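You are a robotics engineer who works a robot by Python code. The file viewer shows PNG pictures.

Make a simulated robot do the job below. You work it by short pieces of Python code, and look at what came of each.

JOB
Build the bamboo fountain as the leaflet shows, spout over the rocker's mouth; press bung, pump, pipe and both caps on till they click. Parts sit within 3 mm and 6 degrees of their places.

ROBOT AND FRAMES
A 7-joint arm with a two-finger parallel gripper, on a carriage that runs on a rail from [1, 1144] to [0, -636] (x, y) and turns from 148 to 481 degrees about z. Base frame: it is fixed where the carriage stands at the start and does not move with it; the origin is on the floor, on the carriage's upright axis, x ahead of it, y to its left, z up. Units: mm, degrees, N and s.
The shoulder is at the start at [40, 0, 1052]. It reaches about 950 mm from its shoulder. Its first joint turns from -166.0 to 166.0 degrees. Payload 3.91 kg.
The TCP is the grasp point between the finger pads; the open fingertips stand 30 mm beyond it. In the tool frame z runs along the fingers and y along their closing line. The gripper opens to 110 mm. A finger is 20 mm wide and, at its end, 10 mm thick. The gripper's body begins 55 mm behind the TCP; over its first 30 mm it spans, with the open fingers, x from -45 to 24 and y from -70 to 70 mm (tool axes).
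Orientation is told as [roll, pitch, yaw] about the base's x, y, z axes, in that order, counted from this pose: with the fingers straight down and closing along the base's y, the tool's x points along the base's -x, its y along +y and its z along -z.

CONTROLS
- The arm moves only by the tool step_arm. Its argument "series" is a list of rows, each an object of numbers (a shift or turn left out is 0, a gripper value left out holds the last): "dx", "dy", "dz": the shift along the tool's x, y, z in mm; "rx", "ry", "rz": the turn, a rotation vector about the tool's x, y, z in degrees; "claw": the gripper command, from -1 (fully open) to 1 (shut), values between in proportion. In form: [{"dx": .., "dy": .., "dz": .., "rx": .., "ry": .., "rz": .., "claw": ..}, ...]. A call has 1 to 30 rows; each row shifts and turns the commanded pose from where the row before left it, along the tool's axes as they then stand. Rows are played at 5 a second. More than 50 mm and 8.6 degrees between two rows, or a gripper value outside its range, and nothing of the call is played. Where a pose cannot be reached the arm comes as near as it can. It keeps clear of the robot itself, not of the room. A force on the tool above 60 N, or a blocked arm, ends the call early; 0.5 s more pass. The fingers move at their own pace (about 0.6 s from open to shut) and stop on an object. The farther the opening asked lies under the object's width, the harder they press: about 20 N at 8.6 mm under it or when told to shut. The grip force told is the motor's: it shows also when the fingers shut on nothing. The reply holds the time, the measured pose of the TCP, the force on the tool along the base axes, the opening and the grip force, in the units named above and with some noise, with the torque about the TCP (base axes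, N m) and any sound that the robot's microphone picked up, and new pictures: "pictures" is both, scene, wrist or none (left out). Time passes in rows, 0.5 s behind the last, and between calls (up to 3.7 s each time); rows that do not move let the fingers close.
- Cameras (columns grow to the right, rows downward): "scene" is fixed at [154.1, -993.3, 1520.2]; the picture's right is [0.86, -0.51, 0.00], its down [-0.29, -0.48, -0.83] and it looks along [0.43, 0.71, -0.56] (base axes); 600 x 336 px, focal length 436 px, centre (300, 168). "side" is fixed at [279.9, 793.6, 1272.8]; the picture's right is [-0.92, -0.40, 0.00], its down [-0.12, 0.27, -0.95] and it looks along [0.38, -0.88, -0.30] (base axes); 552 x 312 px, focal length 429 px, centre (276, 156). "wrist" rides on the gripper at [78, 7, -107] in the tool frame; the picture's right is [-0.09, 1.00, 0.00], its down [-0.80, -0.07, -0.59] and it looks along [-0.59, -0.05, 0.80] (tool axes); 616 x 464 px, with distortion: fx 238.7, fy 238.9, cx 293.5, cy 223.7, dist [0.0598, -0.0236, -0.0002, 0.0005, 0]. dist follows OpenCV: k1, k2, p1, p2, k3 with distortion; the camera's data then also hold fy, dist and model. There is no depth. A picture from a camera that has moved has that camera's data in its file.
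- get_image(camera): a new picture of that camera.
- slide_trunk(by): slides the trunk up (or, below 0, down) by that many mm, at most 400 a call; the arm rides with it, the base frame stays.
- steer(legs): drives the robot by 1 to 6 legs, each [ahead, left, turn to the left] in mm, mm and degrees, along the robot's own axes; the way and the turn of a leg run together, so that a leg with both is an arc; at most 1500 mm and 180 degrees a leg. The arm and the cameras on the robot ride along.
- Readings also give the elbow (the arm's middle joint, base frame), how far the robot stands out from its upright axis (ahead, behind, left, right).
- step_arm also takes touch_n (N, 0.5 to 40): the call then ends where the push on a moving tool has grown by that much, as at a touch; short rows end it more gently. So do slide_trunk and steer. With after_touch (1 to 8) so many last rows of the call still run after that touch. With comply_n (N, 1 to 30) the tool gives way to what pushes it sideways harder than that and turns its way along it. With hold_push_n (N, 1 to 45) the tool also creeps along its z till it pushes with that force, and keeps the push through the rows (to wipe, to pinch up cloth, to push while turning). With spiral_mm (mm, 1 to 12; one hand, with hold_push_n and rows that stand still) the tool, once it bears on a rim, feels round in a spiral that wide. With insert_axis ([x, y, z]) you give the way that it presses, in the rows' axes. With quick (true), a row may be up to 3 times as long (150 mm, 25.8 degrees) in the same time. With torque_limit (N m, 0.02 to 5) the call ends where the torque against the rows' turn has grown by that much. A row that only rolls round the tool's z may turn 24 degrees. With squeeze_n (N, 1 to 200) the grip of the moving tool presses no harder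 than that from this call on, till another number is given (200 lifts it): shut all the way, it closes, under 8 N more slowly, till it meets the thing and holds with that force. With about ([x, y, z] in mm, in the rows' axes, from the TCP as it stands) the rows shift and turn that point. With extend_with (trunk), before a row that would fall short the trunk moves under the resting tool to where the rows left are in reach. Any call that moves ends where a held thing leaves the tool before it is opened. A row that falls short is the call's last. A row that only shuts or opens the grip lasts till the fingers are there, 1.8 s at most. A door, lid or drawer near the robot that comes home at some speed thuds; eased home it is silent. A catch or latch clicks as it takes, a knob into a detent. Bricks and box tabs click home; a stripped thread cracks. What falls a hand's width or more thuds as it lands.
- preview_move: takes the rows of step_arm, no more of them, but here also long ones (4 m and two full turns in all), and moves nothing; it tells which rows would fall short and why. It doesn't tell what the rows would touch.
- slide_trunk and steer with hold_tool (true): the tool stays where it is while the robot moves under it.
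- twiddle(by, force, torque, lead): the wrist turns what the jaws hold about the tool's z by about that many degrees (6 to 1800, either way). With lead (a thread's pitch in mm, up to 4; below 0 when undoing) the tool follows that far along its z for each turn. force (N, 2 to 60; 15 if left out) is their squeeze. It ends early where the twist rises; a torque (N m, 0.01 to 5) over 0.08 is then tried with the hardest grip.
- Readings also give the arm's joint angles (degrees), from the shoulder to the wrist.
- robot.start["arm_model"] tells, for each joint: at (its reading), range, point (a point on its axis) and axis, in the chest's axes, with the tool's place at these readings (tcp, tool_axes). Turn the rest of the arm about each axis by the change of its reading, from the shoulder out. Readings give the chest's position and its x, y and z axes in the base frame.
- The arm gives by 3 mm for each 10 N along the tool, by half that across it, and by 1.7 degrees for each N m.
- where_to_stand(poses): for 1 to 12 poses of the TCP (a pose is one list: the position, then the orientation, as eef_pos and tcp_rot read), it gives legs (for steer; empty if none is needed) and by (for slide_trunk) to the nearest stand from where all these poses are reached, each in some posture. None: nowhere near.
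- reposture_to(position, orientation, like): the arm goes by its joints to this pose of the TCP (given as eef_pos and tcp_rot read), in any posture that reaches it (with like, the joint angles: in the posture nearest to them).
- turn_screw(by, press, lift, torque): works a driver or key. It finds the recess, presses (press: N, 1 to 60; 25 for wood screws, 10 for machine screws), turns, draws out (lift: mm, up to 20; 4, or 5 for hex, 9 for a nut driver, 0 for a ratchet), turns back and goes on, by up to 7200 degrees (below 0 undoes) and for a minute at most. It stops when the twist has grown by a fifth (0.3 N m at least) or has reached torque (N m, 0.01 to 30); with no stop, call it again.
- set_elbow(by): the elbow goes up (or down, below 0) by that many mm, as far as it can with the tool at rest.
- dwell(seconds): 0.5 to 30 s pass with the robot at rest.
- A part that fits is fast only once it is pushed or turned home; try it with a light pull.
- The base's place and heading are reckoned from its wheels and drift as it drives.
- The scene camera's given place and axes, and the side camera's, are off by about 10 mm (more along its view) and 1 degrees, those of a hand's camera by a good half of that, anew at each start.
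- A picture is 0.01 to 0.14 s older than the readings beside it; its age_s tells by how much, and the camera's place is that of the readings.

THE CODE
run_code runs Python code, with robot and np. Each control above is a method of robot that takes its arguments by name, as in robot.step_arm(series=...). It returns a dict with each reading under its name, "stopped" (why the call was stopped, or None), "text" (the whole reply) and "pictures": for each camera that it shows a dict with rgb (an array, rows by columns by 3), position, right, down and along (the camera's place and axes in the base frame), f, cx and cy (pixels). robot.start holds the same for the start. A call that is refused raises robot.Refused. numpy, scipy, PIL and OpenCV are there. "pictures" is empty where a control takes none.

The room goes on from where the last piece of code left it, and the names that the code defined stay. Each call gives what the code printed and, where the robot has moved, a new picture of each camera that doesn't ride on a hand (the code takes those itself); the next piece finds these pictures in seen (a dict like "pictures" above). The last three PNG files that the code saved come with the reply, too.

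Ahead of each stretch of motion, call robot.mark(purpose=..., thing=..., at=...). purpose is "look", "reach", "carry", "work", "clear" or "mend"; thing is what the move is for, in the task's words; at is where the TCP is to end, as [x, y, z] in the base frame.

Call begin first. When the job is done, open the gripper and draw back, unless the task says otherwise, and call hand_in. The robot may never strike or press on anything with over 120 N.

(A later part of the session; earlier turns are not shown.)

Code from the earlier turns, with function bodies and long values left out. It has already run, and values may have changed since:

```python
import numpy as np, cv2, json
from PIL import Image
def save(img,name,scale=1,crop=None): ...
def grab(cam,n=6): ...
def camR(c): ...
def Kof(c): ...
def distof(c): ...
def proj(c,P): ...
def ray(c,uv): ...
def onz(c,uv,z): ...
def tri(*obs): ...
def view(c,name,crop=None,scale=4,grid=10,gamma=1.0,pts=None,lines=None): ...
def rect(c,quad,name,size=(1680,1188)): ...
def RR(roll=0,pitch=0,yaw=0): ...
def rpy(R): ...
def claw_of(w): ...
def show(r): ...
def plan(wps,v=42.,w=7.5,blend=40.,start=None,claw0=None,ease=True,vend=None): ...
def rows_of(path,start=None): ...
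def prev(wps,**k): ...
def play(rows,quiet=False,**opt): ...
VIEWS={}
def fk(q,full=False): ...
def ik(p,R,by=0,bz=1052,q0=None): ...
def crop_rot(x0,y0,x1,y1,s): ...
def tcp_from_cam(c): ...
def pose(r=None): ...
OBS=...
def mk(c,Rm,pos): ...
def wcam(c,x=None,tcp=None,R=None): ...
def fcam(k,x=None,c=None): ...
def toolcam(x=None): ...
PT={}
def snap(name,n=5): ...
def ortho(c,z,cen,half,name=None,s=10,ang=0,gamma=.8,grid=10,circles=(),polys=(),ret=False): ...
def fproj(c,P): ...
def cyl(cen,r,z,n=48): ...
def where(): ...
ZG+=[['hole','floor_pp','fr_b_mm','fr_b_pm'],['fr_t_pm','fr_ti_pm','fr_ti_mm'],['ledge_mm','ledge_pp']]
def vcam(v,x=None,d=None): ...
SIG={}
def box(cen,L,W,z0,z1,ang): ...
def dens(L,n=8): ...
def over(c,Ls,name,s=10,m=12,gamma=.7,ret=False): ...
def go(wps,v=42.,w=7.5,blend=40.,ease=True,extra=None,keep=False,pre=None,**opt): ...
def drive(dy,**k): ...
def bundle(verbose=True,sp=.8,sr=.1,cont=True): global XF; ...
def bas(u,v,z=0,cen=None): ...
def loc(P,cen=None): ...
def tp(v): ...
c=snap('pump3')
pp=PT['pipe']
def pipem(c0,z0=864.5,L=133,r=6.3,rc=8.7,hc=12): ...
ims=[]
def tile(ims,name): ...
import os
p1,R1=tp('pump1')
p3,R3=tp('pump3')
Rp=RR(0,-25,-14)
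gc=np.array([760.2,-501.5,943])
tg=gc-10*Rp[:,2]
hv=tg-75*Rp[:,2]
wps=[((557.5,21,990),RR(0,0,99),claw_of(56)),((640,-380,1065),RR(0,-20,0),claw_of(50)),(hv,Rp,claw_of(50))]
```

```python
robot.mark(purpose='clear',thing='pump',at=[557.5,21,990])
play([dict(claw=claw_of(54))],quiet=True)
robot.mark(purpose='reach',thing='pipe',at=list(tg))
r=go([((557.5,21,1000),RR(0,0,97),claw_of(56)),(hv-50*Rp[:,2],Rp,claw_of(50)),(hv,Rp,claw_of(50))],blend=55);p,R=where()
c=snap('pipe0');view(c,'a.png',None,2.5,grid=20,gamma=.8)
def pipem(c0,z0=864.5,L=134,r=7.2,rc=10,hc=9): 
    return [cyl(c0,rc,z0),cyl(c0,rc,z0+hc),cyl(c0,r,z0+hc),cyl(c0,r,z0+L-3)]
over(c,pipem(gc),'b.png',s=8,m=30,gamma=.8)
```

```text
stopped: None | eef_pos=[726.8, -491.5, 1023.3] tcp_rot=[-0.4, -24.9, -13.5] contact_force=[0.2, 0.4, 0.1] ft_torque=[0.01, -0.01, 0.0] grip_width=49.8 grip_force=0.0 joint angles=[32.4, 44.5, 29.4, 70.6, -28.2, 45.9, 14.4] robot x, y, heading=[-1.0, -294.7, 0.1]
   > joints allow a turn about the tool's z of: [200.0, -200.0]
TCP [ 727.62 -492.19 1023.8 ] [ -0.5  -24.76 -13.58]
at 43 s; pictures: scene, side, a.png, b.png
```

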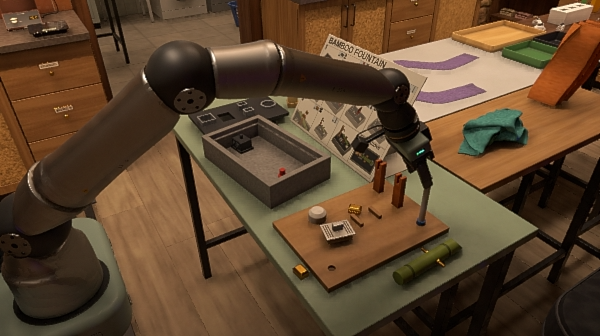

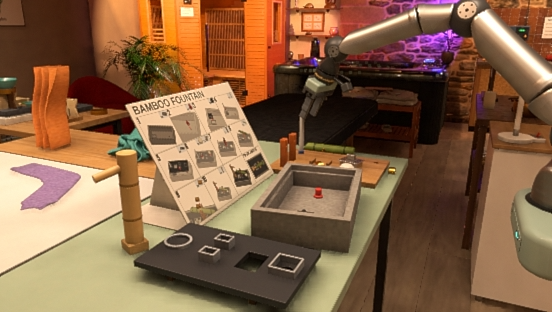

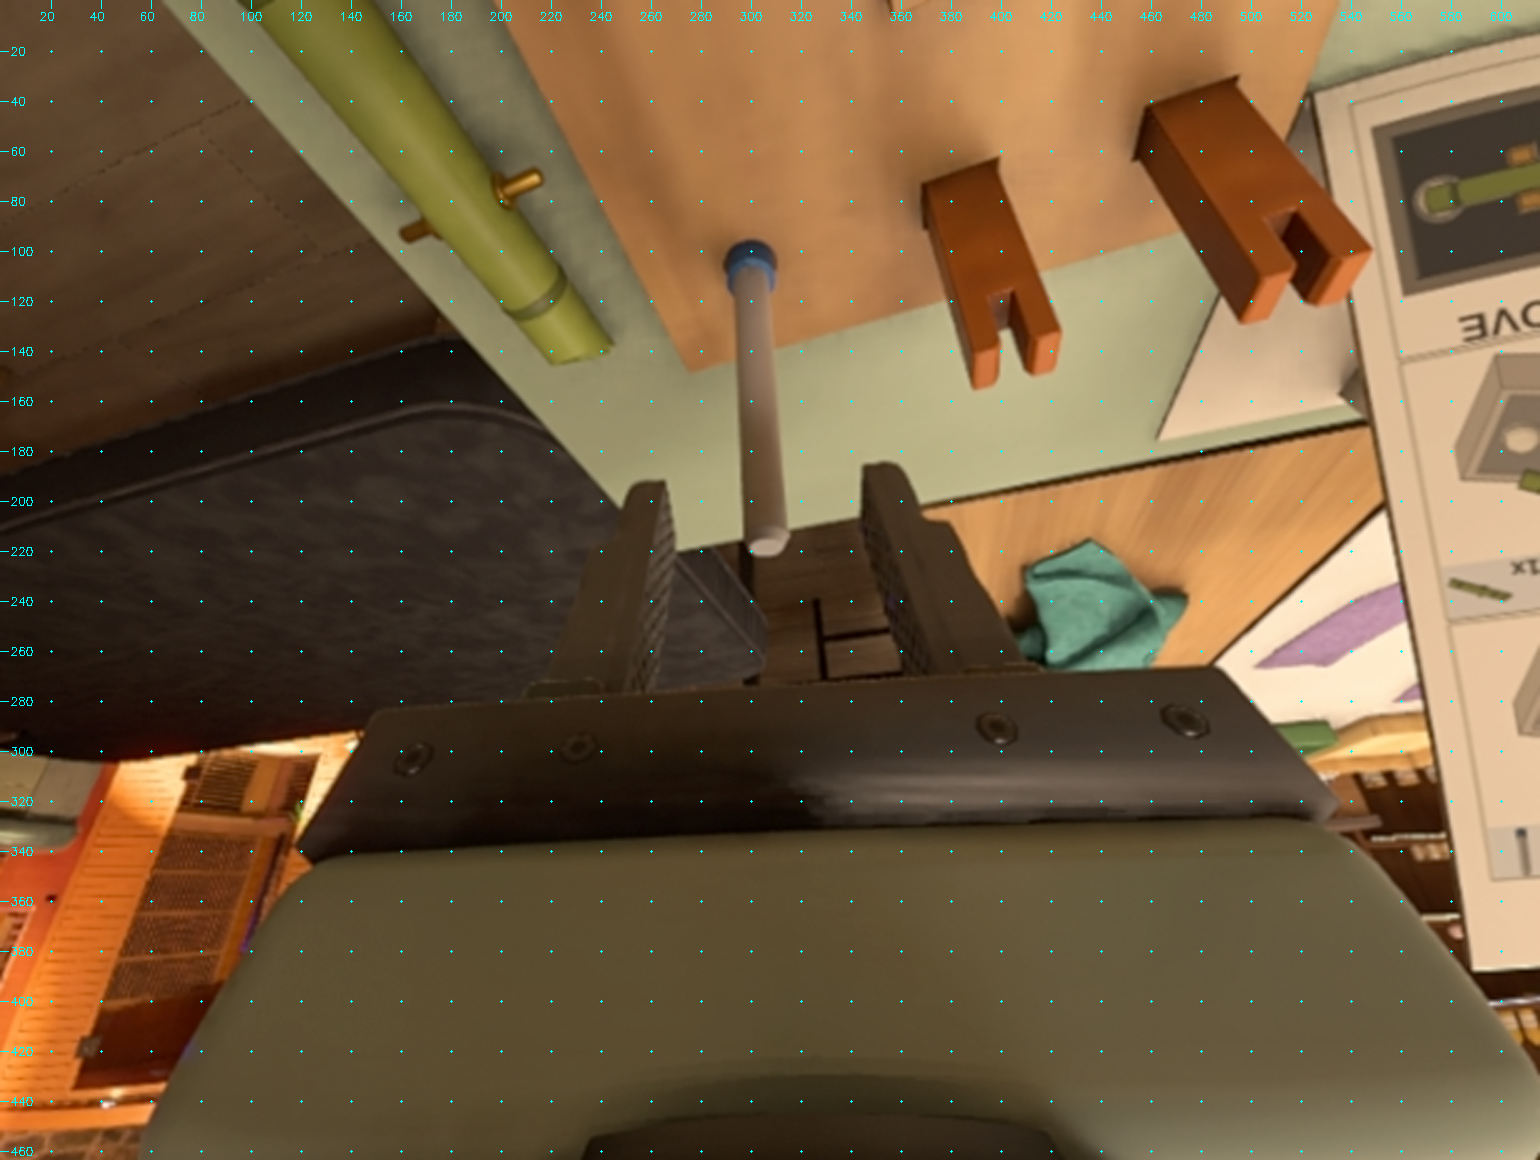

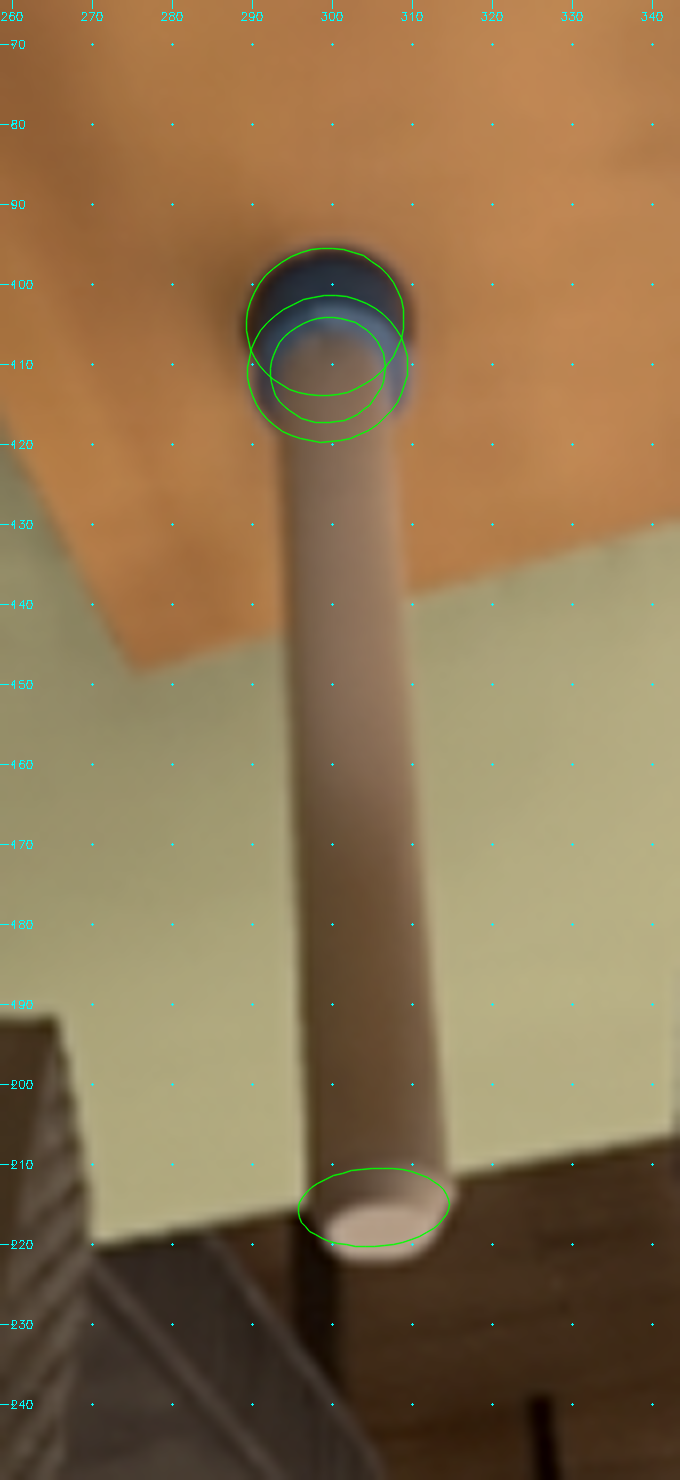

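```python
gc=np.array([760.3,-500.8,944]);tg=gc-10*Rp[:,2]
r=go([(tg,Rp,claw_of(32))],v=25)
c=snap('pipe1');print(c['tcp'],rpy(c['R']))
over(c,pipem(gc),'a.png',s=7,m=30,gamma=.8)
r=play([dict(claw=1.0)]);p,R=where()
c=snap('pipe2');over(c,pipem(gc),'b.png',s=7,m=30,gamma=.8)
view(c,'c.png',None,2.5,grid=20,gamma=.8)
```

```text
stopped: None | eef_pos=[755.6, -500.2, 952.2] tcp_rot=[0.2, -24.9, -14.3] contact_force=[0.5, 0.0, -1.0] ft_torque=[0.01, 0.03, 0.02] grip_width=32.5 grip_force=0.5 joint angles=[29.6, 53.2, 26.5, 65.3, -29.4, 42.0, 14.8] robot x, y, heading=[-1.0, -294.7, 0.1]
   > joints allow a turn about the tool's z of: [200.0, -200.0]
[ 757.9  -499.9   952.53] [  0.17 -24.81 -14.25]
stopped: None | eef_pos=[755.5, -500.2, 952.2] tcp_rot=[0.2, -24.9, -14.3] contact_force=[-0.3, 0.3, 1.0] ft_torque=[-0.03, 0.01, -0.04] grip_width=12.9 grip_force=19.9 joint angles=[29.6, 53.2, 26.5, 65.3, -29.4, 42.0, 14.8] robot x, y, heading=[-1.0, -294.8, 0.1]
   > mean force: [0.09, -0.07, 0.01]
   > joints allow a turn about the tool's z of: [200.0, -200.0]
TCP [ 757.89 -499.92  952.52] [  0.16 -24.8  -14.25]
at 45 s; pictures: scene, side, a.png, b.png, c.png
```

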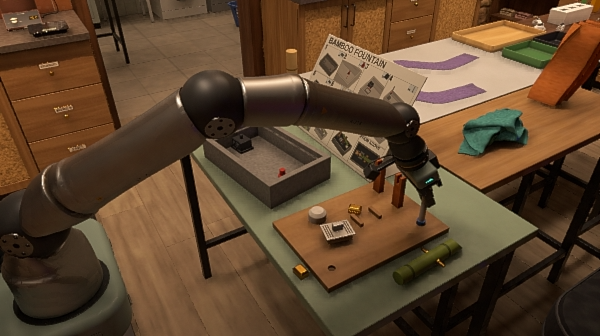

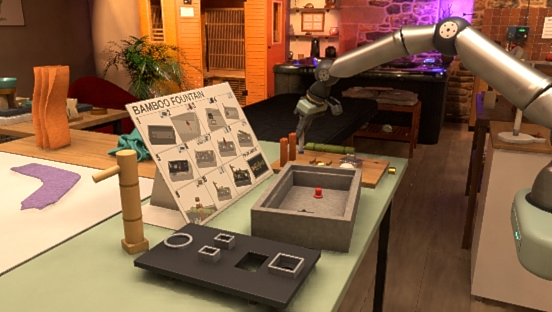

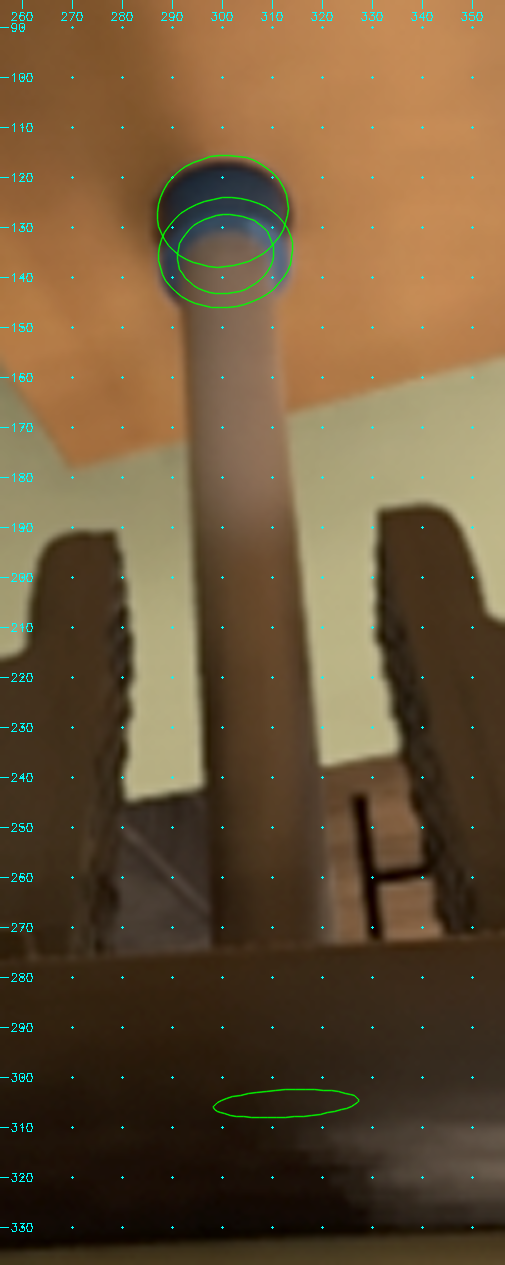

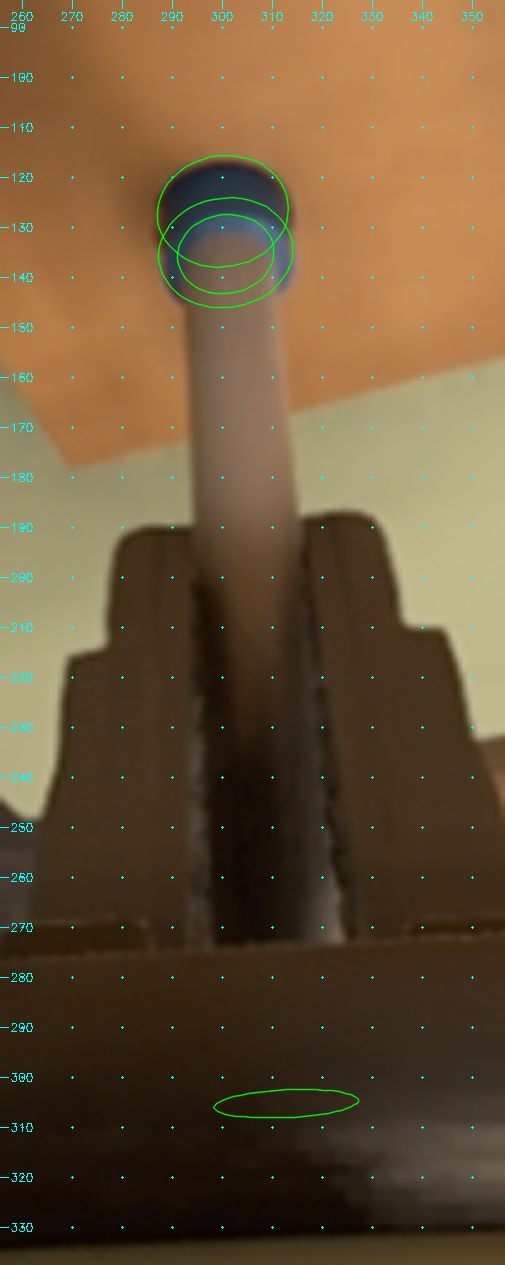

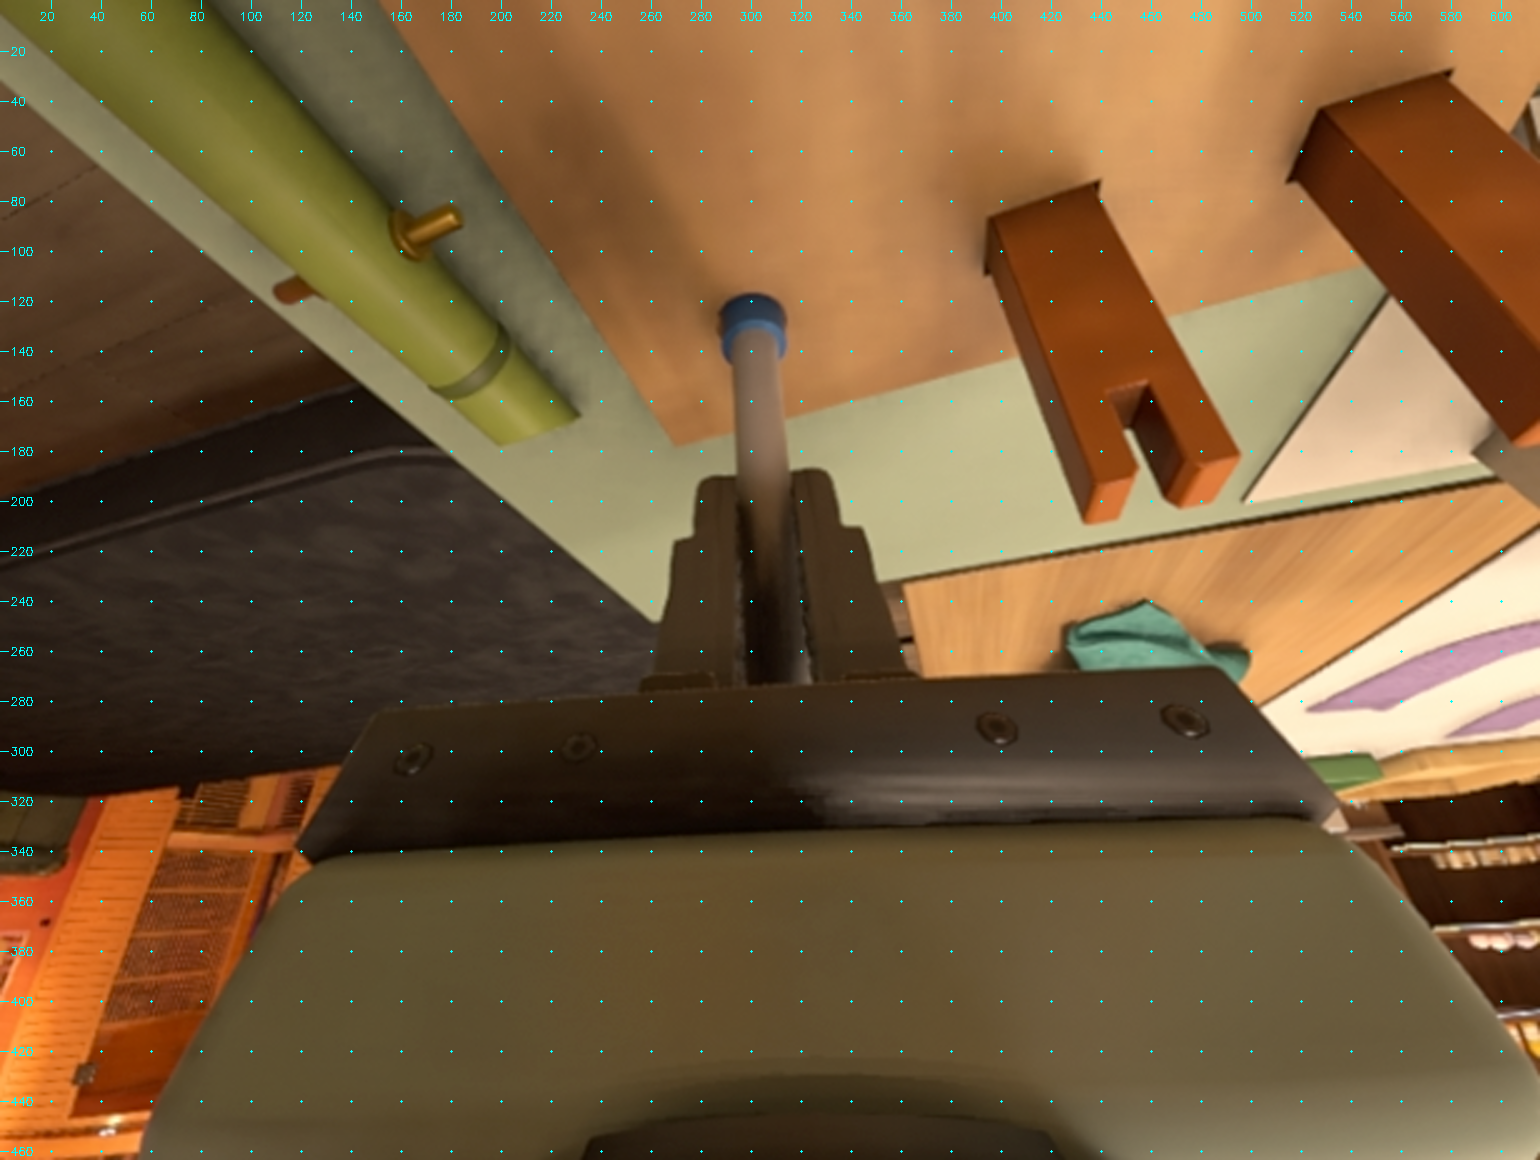

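```python
view(VIEWS['pipe0'],'a.png',(355,20,565,185),7,gamma=.8)
view(VIEWS['pipe2'],'b.png',(380,15,616,220),6,gamma=.8)
ims=[]
for v,cr in (('pipe0',(150,55,320,160)),('pipe2',(100,70,325,190))):
    view(VIEWS[v],'t.png',cr,7,gamma=.8);ims.append(np.array(Image.open('t.png')))
os.remove('t.png')
def vtile(ims,name):
    w=max(i.shape[1] for i in ims);Image.fromarray(np.vstack([np.pad(i,((0,6),(0,w-i.shape[1]),(0,0))) for i in ims])).save(name)
vtile(ims,'c.png')
```

```text
at 45 s; pictures: a.png, b.png, c.png
```

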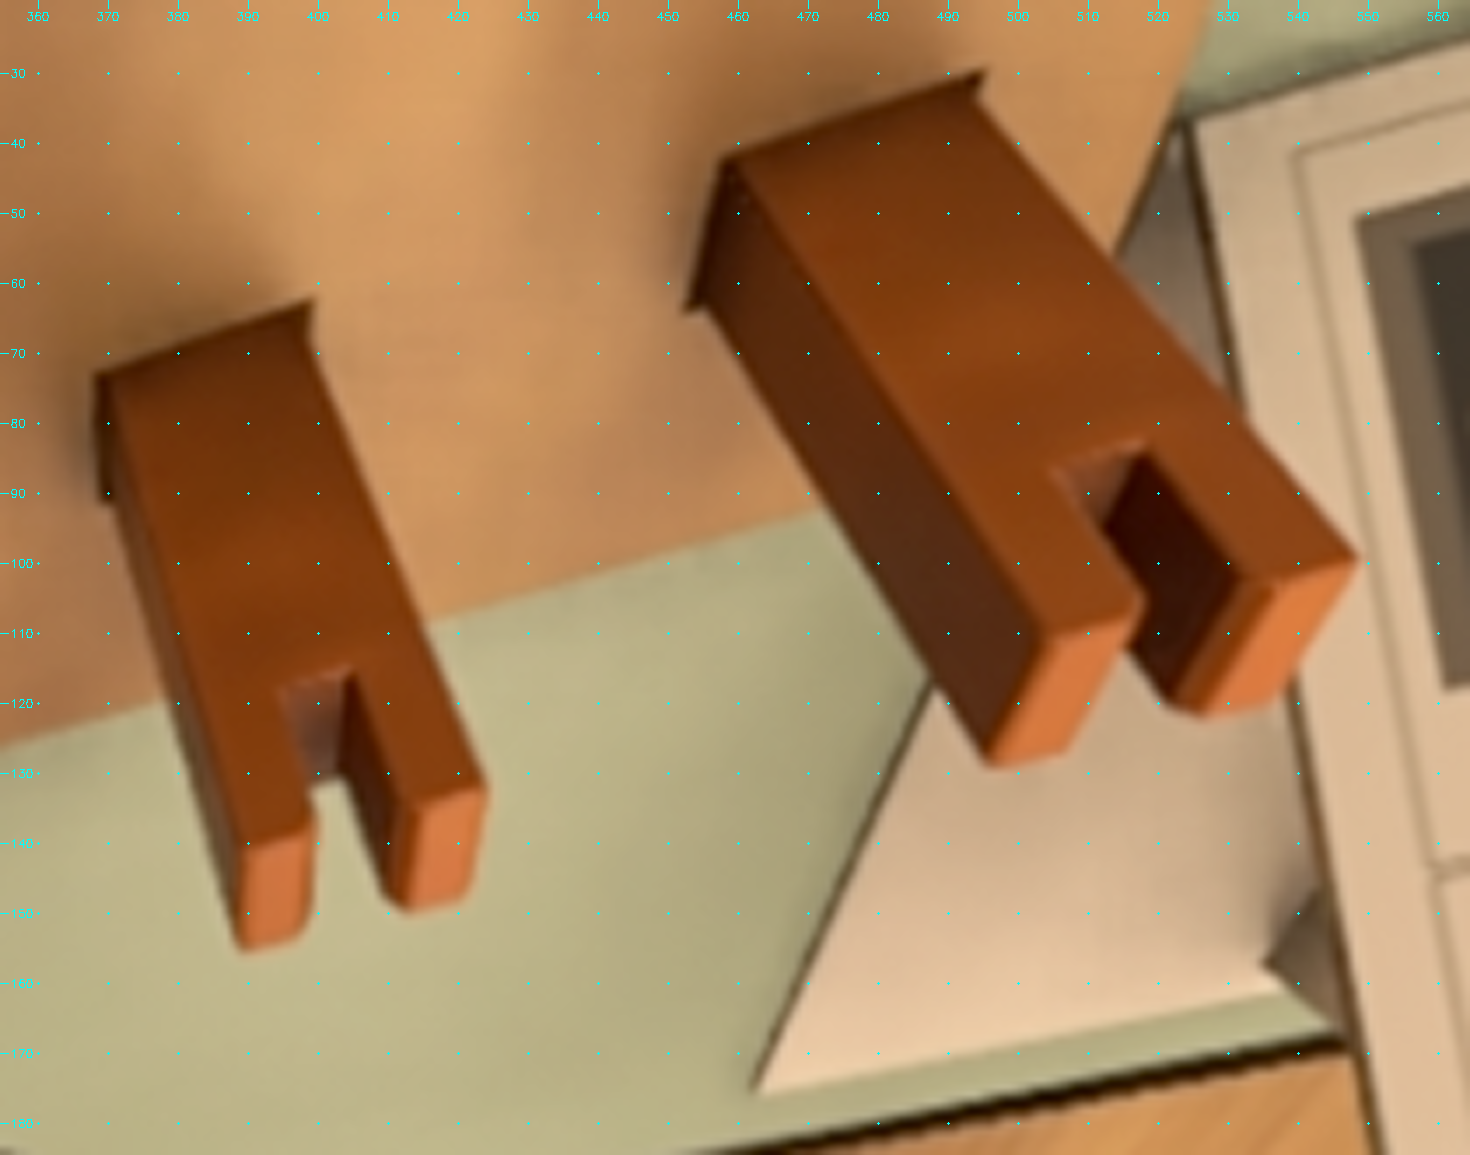

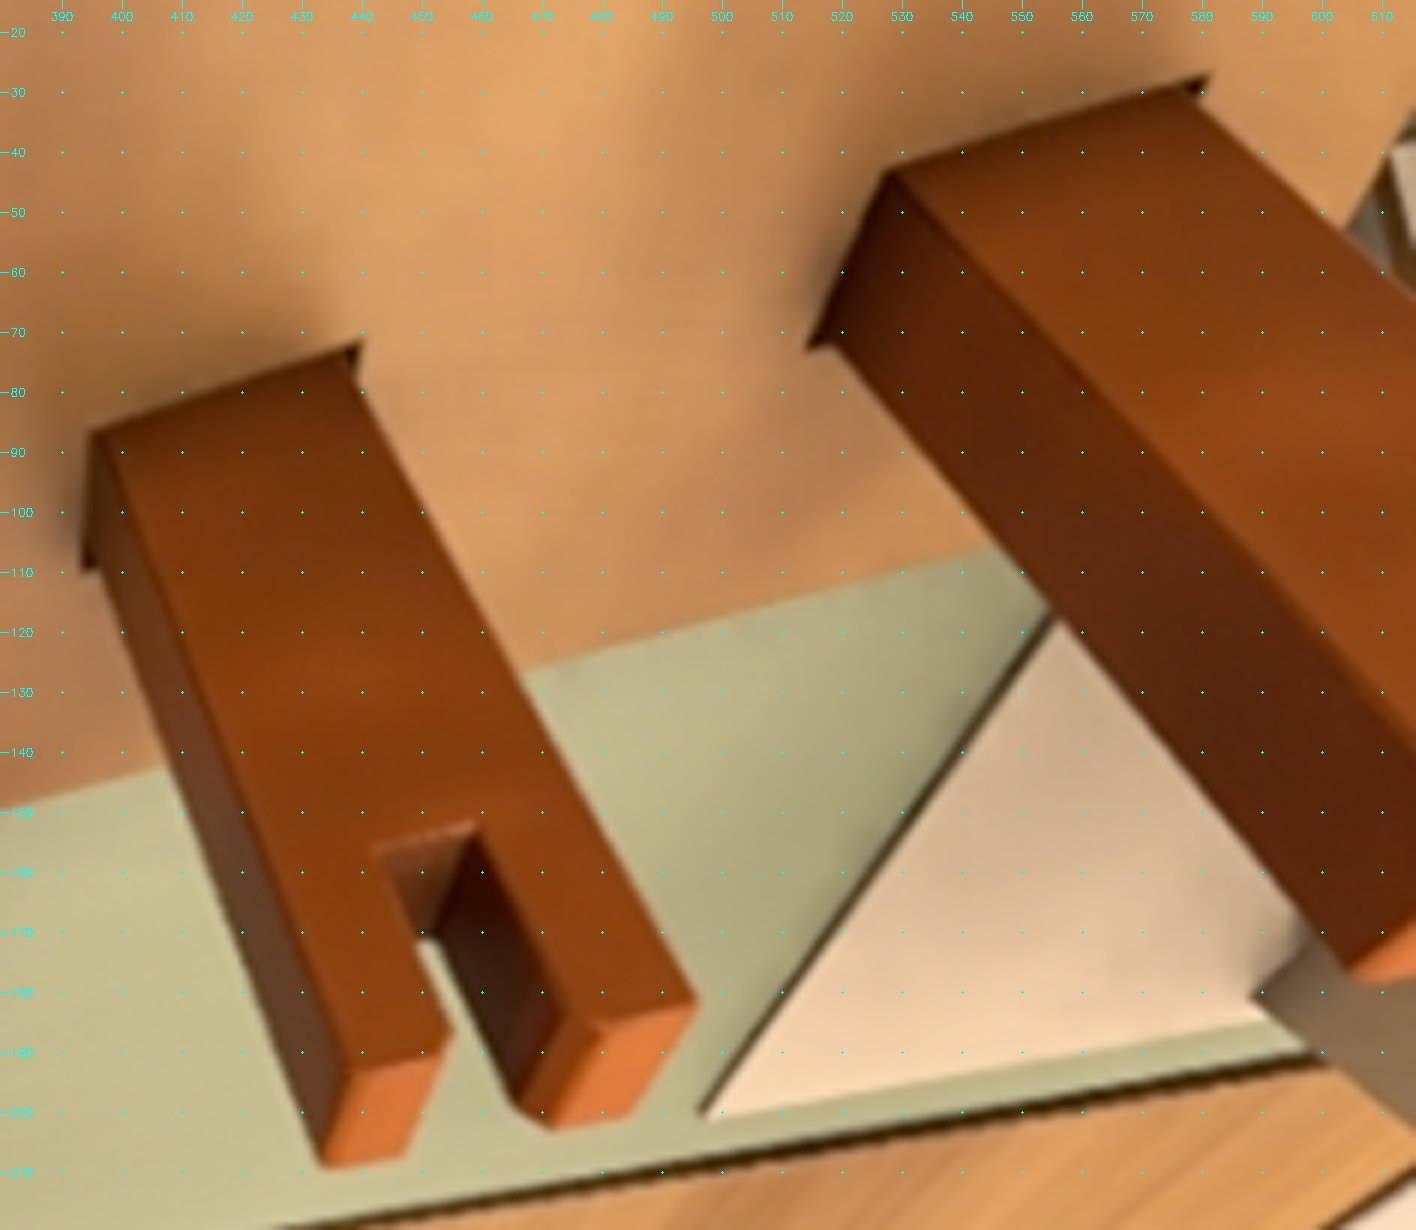

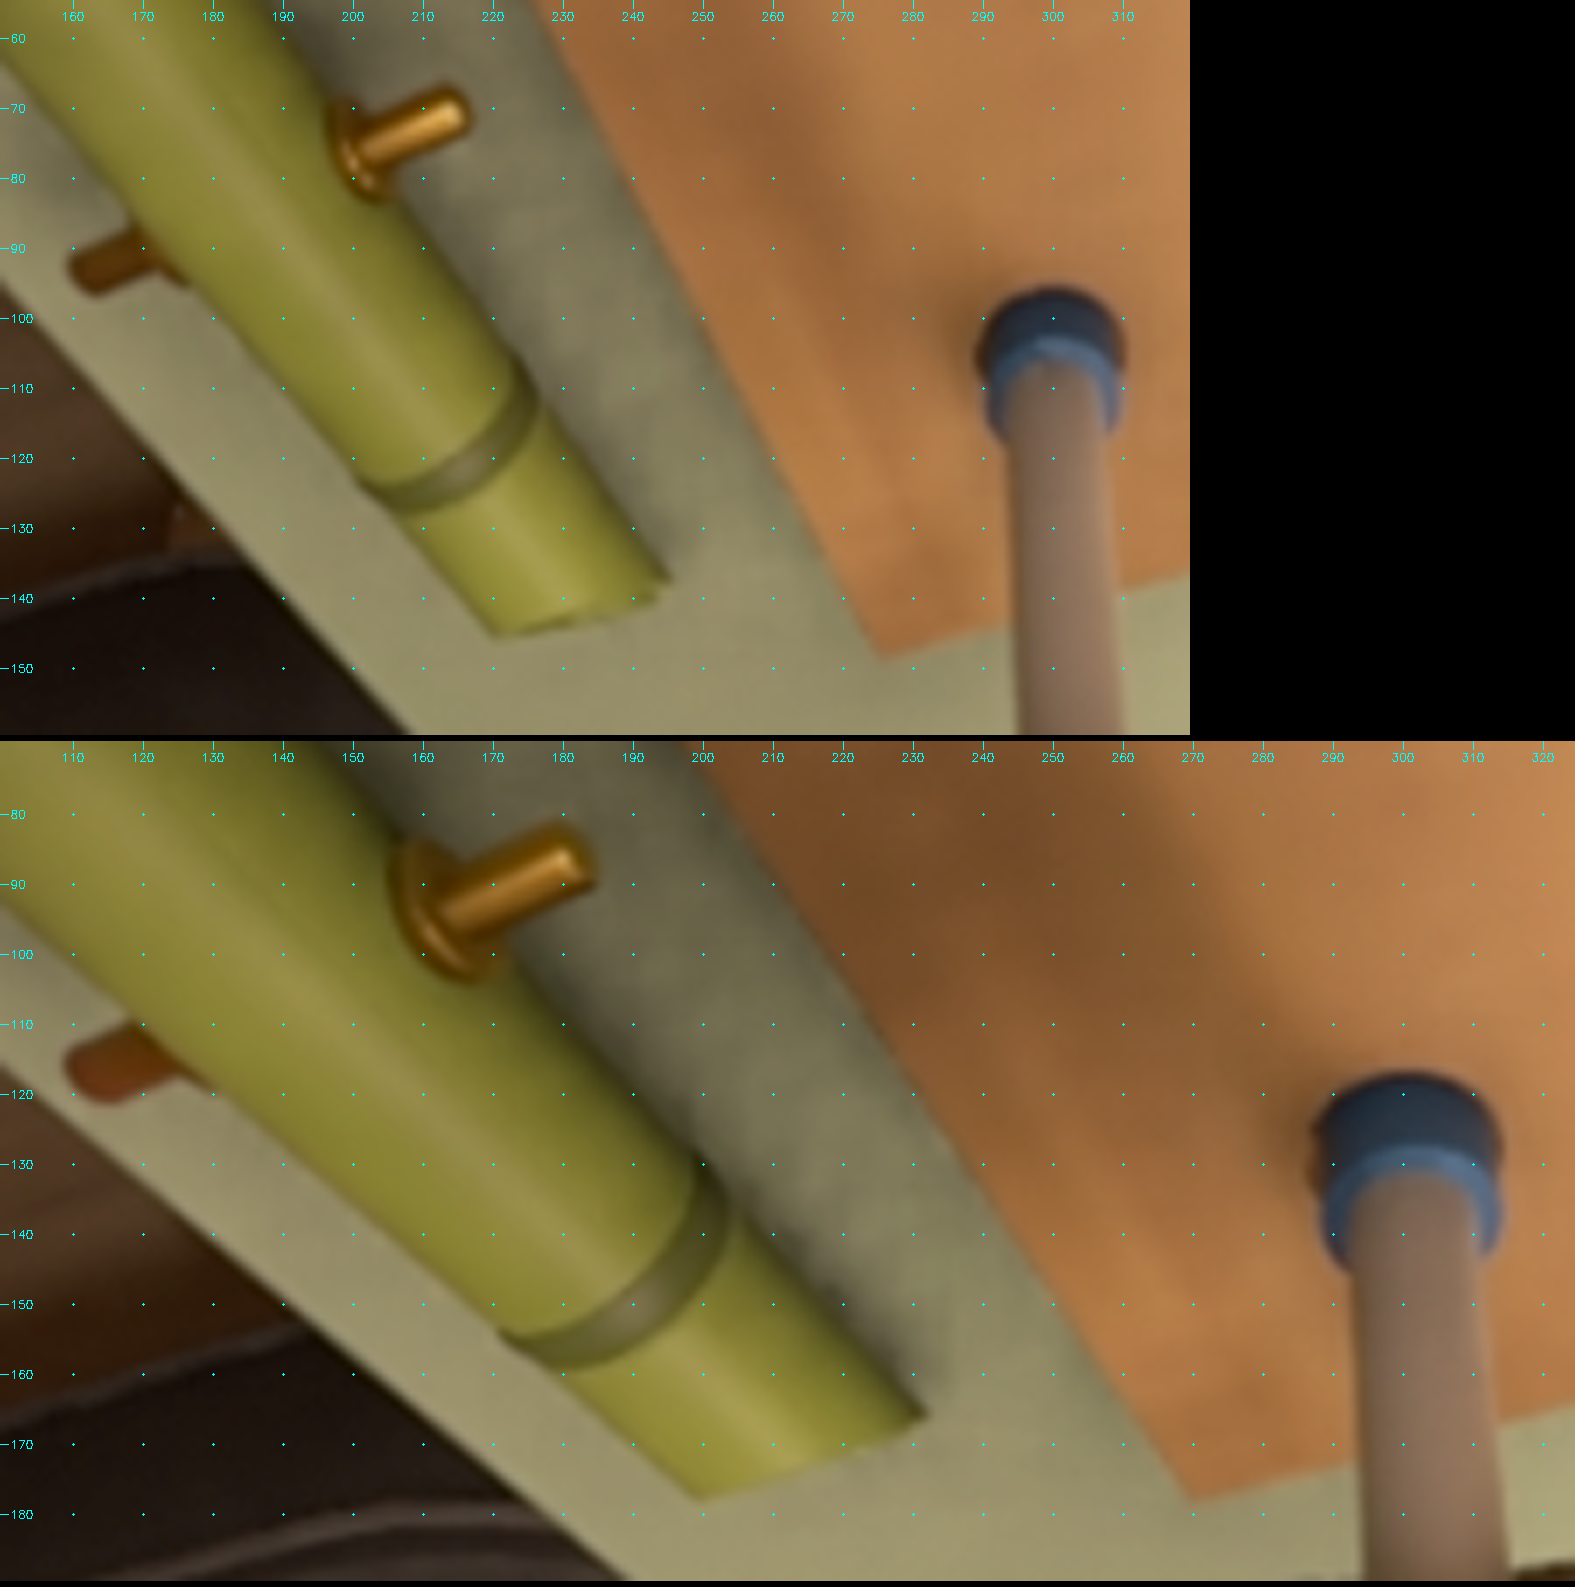

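```python
OBS['brd_pm'].update({'pipe0':(275.3,148.7),'pipe2':(269.7,178.2)})
OBS['leafBR']['pipe0']=(525.3,37.3)
OBS['pk2_mm']={'pipe0':(368,73),'pipe2':(394.7,86.5),'A':(275.5,250.7)}
OBS['pk2_mp']={'pipe0':(399.3,62),'pipe2':(440.3,71),'A':(289,250.2)}
OBS['pk2_pm']={'pipe0':(368.7,91.7),'pipe2':(393,110)}
OBS['pk1_mm']={'pipe0':(457.7,42.2),'pipe2':(527,43.2),'A':(312.3,248.5)}
OBS['pk1_mp']={'pipe0':(495.5,29.3),'pipe2':(581.7,26.7),'A':(326,248)}
OBS['pk1_pm']={'pipe0':(452,64.3),'pipe2':(513.7,73.3)}
ZG[3]+=['pk2_mm','pk2_mp','pk2_pm','pk1_mm','pk1_mp','pk1_pm']
OBS['p2_mm']={'pipe0':(389.3,141),'pipe2':(437.3,193.8)}
OBS['p2_mp']={'pipe0':(424.3,131.5),'pipe2':(496.2,181.2)}
OBS['p2_pm']={'pipe0':(388.5,156),'pipe2':(433,209.7)}
OBS['p2_pp']={'pipe0':(421,148.3),'pipe2':(484.3,201.3)}
OBS['p1_mm']={'pipe0':(503.3,110.7),'bung2':(50.3,373),'bung3':(14.5,432.5)}
OBS['p1_pm']={'pipe0':(495.5,129.5),'pipe2':(604,178.5)}
OBS['p2_slot_m']={'pipe0':(394.3,118),'pipe2':(441.5,156.3)}
OBS['p2_slot_p']={'pipe0':(405,114.7),'pipe2':(459,151.7)}
ZG[6]+=['p2_mm','p2_mp','p2_pm','p2_pp','p1_mm','p1_pm']
OBS['stand']={'pipe0':(462,175.8),'pipe2':(496.7,201.3),'S':(423.3,161.7)}
OBS['pin_p']={'pipe0':(215,70.3),'pipe2':(182,85.7),'S':(421.5,247.7)}
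OBS['pin_m']={'pipe0':(161,93.7),'pipe2':(112,117.5),'S':(443.7,265)}
OBS['pipe']['pipe0']=(306,218.7)
SIG['pipe0']=SIG['pipe2']=np.array([1.5,2,1,.1,.1,.15])
bundle([k for k in OBS if k[:2] in('pk','p1','p2','pi','po')])
p,R=tp('pipe2');c=vcam('pipe2');print(p,rpy(R))
ortho(c,864.8,(760,-501),20,'a.png',s=18,grid=5,circles=[(0,0,10.3)],gamma=.7)
ortho(vcam('pipe0'),864.8,(760,-501),20,'b.png',s=18,grid=5,circles=[(0,0,10.3)],gamma=.7)
```

```text
{'w': array([ 5.42, -7.5 , -3.98, -0.73,  0.03,  0.27]), 'S': array([-12.22, -15.04,  11.06,   0.33,   0.15,  -1.06]), 'D': array([ 4.11,  2.72,  0.43, -0.41,  0.1 ,  0.78])} [ 9.53 29.37  0.85] sd [0.35 0.22 0.63 0.09 0.07 0.06] cost 550.7681984730398 336
contact brd_mm -0.03391376544971081
F [-0.09 -0.1   0.03  0.46  0.2   0.02 -0.1   0.15  0.14  0.21 -0.27  0.29 -0.06  0.3   0.2   0.01 -0.16 -0.77 -0.22 -0.27  0.34 -0.64]
A [ 0.41 -0.32  0.38 -0.11  0.03 -0.07]
B [-0.16 -0.22  0.36 -0.03 -0.01 -0.02]
W0 [ 1.06  0.2   0.05 -0.08 -0.1  -0.02]
bung0 [-0.4  -0.87  0.85 -0.09 -0.01 -0.05]
bung1 [-0.28  0.27  0.64  0.03 -0.01  0.03]
bung2 [ 0.6   0.99 -2.53  0.36  0.41  0.07]
bung3 [ 0.15  0.12 -1.3  -0.06 -0.01  0.04]
pipe0 [-1.52 -2.7  -0.33  0.26 -0.1   0.23]
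pipe2 [-2.82 -1.39  1.1  -0.05  0.06  0.03]
pump0 [ 1.59 -0.66  0.26 -0.03 -0.03 -0.06]
pump1 [-0.2  -0.27  0.14 -0.02  0.01  0.07]
pump2 [-1.34  2.49 -0.44  0.01  0.01 -0.19]
pump3 [-1.16  1.35 -0.99  0.    0.05 -0.01]
bas_t_mm [ 502.28 -259.39  920.66] {'S': [0.3, 0.1], 'D': [0.1, 0.6], 'A': [0.6, 1.6], 'bung2': [-0.6, -0.2], 'bung3': [0.2, -0.0]}
bas_t_pm [ 697.21 -229.11  920.74] {'S': [0.3, -0.2], 'D': [-1.2, 0.7], 'A': [0.0, -0.7], 'B': [-0.1, 0.0]}
pipe [ 757.42 -502.99  998.89] {'S': [0.1, 0.3], 'D': [0.9, 0.5], 'pipe0': [0.1, 0.2]}
post1 [ 758.68 -350.67  953.33] {'S': [0.1, -0.9], 'D': [0.4, -0.5]}
post2 [ 758.61 -421.13  953.34] {'S': [0.0, -0.4], 'D': [0.3, -0.6]}
brd_mp [ 474.43 -316.62  865.39] {'S': [-0.2, -0.9], 'D': [-0.4, -1.3], 'A': [0.1, 0.1], 'W0': [0.6, 0.4], 'bung0': [0.0, -0.0], 'pump0': [-0.5, -0.4]}
rim_in_mm [ 514.23 -242.51  920.64] {'bung2': [0.4, -0.1], 'bung3': [-0.3, -0.1], 'A': [0.1, 0.9]}
floor_pp [629.72  63.54 863.47] {'bung2': [-0.7, -0.5], 'A': [-0.3, 0.4], 'S': [0.0, -0.0], 'pump2': [-0.5, 0.2], 'pump3': [0.6, 1.1]}
pk2_mm [ 749.39 -435.03  865.38] {'pipe0': [0.4, 0.2], 'pipe2': [-0.1, -0.2], 'A': [-0.7, 0.1]}
pk2_mp [ 749.27 -408.77  865.4 ] {'pipe0': [0.6, 0.2], 'pipe2': [-0.2, -0.1], 'A': [-0.4, -0.3]}
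pk2_pm [ 767.16 -435.46  865.39] {'pipe0': [0.0, 0.1], 'pipe2': [-0.0, -0.0]}
pk1_mm [ 749.42 -364.49  865.4 ] {'pipe0': [0.6, 0.1], 'pipe2': [-0.3, -0.1], 'A': [-0.2, 0.1]}
pk1_mp [ 749.12 -338.28  865.44] {'pipe0': [0.5, 0.1], 'pipe2': [-0.4, -0.0], 'A': [0.2, -0.4]}
pk1_pm [ 767.15 -364.73  865.42] {'pipe0': [0.6, 0.1], 'pipe2': [-0.4, -0.2]}
p2_mm [ 747.33 -435.5   953.36] {'pipe0': [-0.4, -0.0], 'pipe2': [0.2, 0.1]}
p2_mp [ 746.84 -412.74  953.34] {'pipe0': [-0.2, -0.4], 'pipe2': [0.1, 0.4]}
p2_pm [ 762.52 -435.27  953.38] {'pipe0': [0.2, -0.4], 'pipe2': [-0.1, 0.3]}
p2_pp [ 763.15 -412.58  953.4 ] {'pipe0': [0.1, -0.1], 'pipe2': [-0.1, 0.1]}
p1_mm [ 731.39 -405.29  954.15] {'pipe0': [-61.9, -1.5], 'bung2': [1.6, -0.2], 'bung3': [0.3, 0.2]}
p1_pm [ 762.7  -366.92  953.27] {'pipe0': [-1.0, 0.0], 'pipe2': [0.5, 0.2]}
p2_slot_m [ 747.78 -427.38  931.71] {'pipe0': [-0.1, 0.1], 'pipe2': [0.1, -0.1]}
p2_slot_p [ 747.37 -419.92  931.85] {'pipe0': [-0.0, 0.0], 'pipe2': [0.0, -0.0]}
pin_p [ 701.93 -562.6   866.92] {'pipe0': [-0.0, 0.0], 'pipe2': [0.0, 0.0], 'S': [-0.2, 0.1]}
pin_m [ 704.23 -622.55  867.28] {'pipe0': [-0.3, 0.5], 'pipe2': [0.2, -0.3], 'S': [-0.3, 0.0]}
[ 755.07 -501.32  953.62] [  0.08 -24.76 -14.19]
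at 45 s; pictures: a.png, b.png
```

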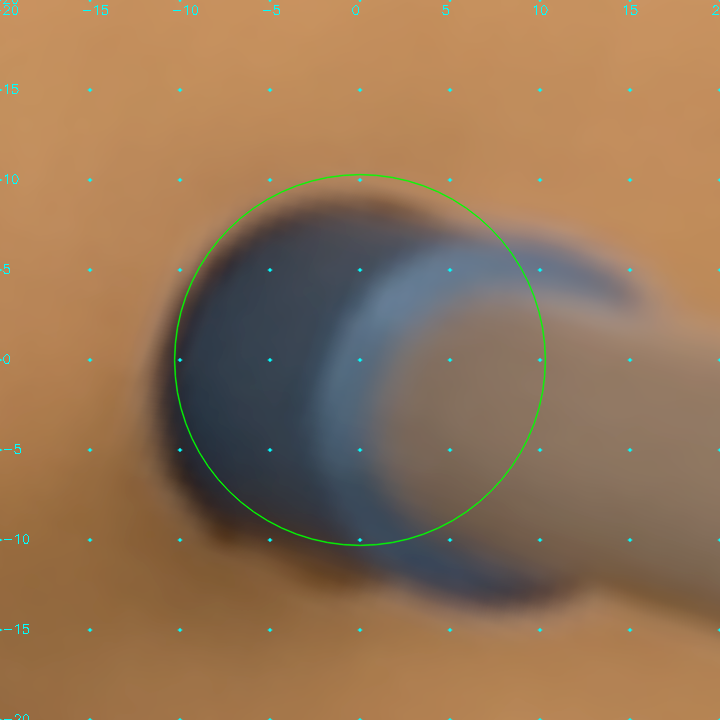

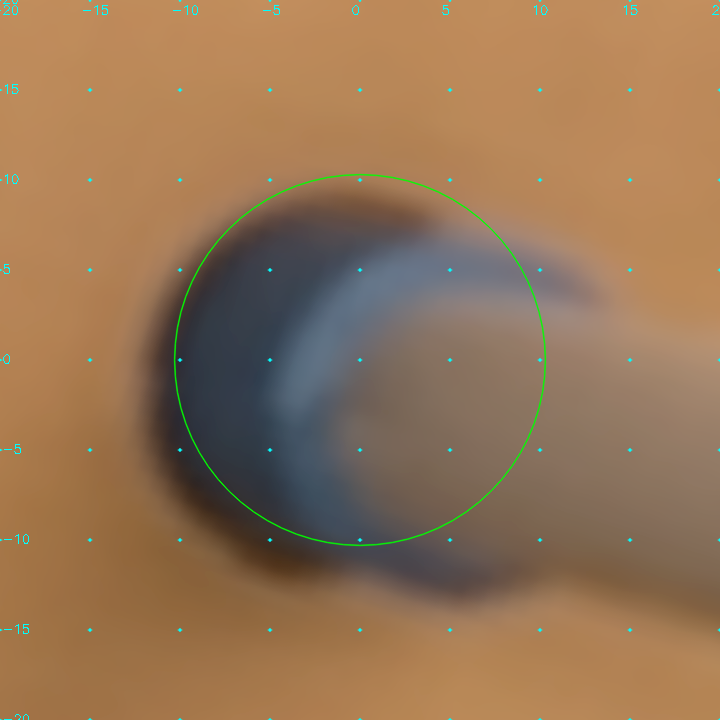

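```python
del OBS['p1_mm'];ZG[6].remove('p1_mm');PT.pop('p1_mm')
OBS['p2_mm'].update({'bung2':(50.3,373),'bung3':(14.5,432.5)})
del OBS['post1'],OBS['post2'];ZG[6].remove('post1');ZG[6].remove('post2')
OBS['p2_mm']['S']=(400.5,177.7);OBS['p2_pm']['S']=(406.3,176)
bundle([k for k in OBS if k[:2] in('pk','p1','p2','pi','po')])
p,R=tp('pipe2');c=vcam('pipe2');print(p,rpy(R))
ortho(c,864.8,(760,-501),20,'a.png',s=18,grid=5,circles=[(0,0,10.3)],gamma=.7)
```

```text
{'w': array([ 6.1 , -7.02, -3.81, -0.45,  0.17,  0.28]), 'S': array([-13.74, -17.05,  12.58,   0.31,   0.1 ,  -1.05]), 'D': array([ 1.83,  3.55,  5.99, -0.17,  0.25,  0.82])} [ 9.56 29.23  0.87] sd [0.34 0.2  0.62 0.08 0.07 0.06] cost 124.1576854829878 336
contact brd_mm 0.11143193050202171
F [-0.07 -0.12  0.12  0.4   0.28  0.01 -0.04  0.16  0.15  0.2  -0.33  0.28 -0.03  0.29  0.16  0.   -0.13 -0.78 -0.21 -0.28  0.27 -0.65]
A [ 0.1  -0.15  0.04 -0.02 -0.01  0.01]
B [ 0.13  0.25  0.52 -0.01 -0.02  0.08]
W0 [ 0.35  0.46 -0.62  0.02 -0.01 -0.  ]
bung0 [ 0.19 -0.83 -0.06 -0.03 -0.01 -0.02]
bung1 [-0.1   0.21  0.68  0.03 -0.01  0.03]
bung2 [-0.24  0.84 -0.39 -0.04  0.05 -0.03]
bung3 [-0.21 -1.05 -0.33 -0.02 -0.02 -0.11]
pipe0 [ 0.17 -0.3   0.14 -0.01  0.05  0.06]
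pipe2 [-0.87 -0.14  0.26 -0.1  -0.   -0.03]
pump0 [ 1.67 -0.87  0.41  0.02 -0.03 -0.03]
pump1 [ 0.37 -0.69 -0.33 -0.02  0.01  0.04]
pump2 [-1.01  1.57  0.18 -0.01  0.04 -0.1 ]
pump3 [-0.78  0.71 -0.72 -0.01  0.06  0.07]
bas_t_pm [ 698.   -228.76  921.38] {'S': [0.1, -0.4], 'D': [-1.1, 0.5], 'A': [0.2, -0.5], 'B': [-0.3, 0.1]}
pipe [ 761.1  -501.47  998.11] {'S': [0.1, -0.2], 'D': [0.2, 0.5], 'pipe0': [-0.0, 0.0]}
brd_mp [ 475.15 -316.62  864.75] {'S': [-0.1, -0.8], 'D': [-0.5, -1.1], 'A': [0.1, 0.1], 'W0': [0.6, 0.3], 'bung0': [-0.0, -0.0], 'pump0': [-0.4, -0.4]}
floor_pp [630.41  63.23 863.71] {'bung2': [-0.3, -0.7], 'A': [-0.4, 0.5], 'S': [0.1, 0.1], 'pump2': [-0.5, 0.0], 'pump3': [0.5, 0.9]}
pk2_mm [ 751.65 -434.    864.75] {'pipe0': [0.1, -0.0], 'pipe2': [-0.0, -0.0], 'A': [-0.0, 0.1]}
pk2_mp [ 751.52 -407.81  864.77] {'pipe0': [0.1, -0.0], 'pipe2': [-0.1, 0.1], 'A': [0.2, -0.3]}
pk2_pm [ 769.53 -434.4   864.75] {'pipe0': [-0.2, -0.2], 'pipe2': [0.1, 0.1]}
pk1_mm [ 751.72 -363.66  864.76] {'pipe0': [-0.1, -0.0], 'pipe2': [-0.0, -0.0], 'A': [0.2, 0.1]}
pk1_mp [ 751.46 -337.54  864.78] {'pipe0': [-0.1, -0.1], 'pipe2': [-0.0, 0.1], 'A': [0.4, -0.4]}
pk1_pm [ 769.52 -363.86  864.76] {'pipe0': [0.2, -0.0], 'pipe2': [-0.1, -0.0]}
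p2_mm [ 753.3  -432.7   949.92] {'pipe0': [-0.2, 0.2], 'pipe2': [0.4, -0.1], 'bung2': [0.1, 0.0], 'bung3': [-0.3, -0.1], 'S': [1.0, 0.9]}
p2_mp [ 752.57 -409.37  949.93] {'pipe0': [0.0, -0.2], 'pipe2': [-0.0, 0.2]}
p2_pm [ 768.9  -432.58  949.97] {'pipe0': [0.3, -0.1], 'pipe2': [-0.1, 0.1], 'S': [0.2, 0.4]}
p2_pp [ 769.45 -409.24  949.99] {'pipe0': [0.3, 0.1], 'pipe2': [-0.2, -0.2]}
p1_pm [ 768.73 -362.41  949.91] {'pipe0': [-0.2, 0.2], 'pipe2': [0.2, -0.0]}
p2_slot_m [ 752.97 -424.81  928.24] {'pipe0': [-0.1, 0.2], 'pipe2': [0.1, -0.1]}
p2_slot_p [ 752.46 -417.2   928.45] {'pipe0': [-0.0, 0.0], 'pipe2': [0.0, -0.0]}
pin_p [ 704.66 -562.42  864.57] {'pipe0': [0.1, -0.2], 'pipe2': [-0.1, 0.2], 'S': [-0.2, 0.2]}
pin_m [ 706.75 -623.08  865.24] {'pipe0': [0.1, 0.2], 'pipe2': [-0.1, -0.1], 'S': [-0.2, 0.1]}
[ 757.02 -500.07  952.78] [  0.05 -24.83 -14.24]
at 45 s; pictures: a.png
```

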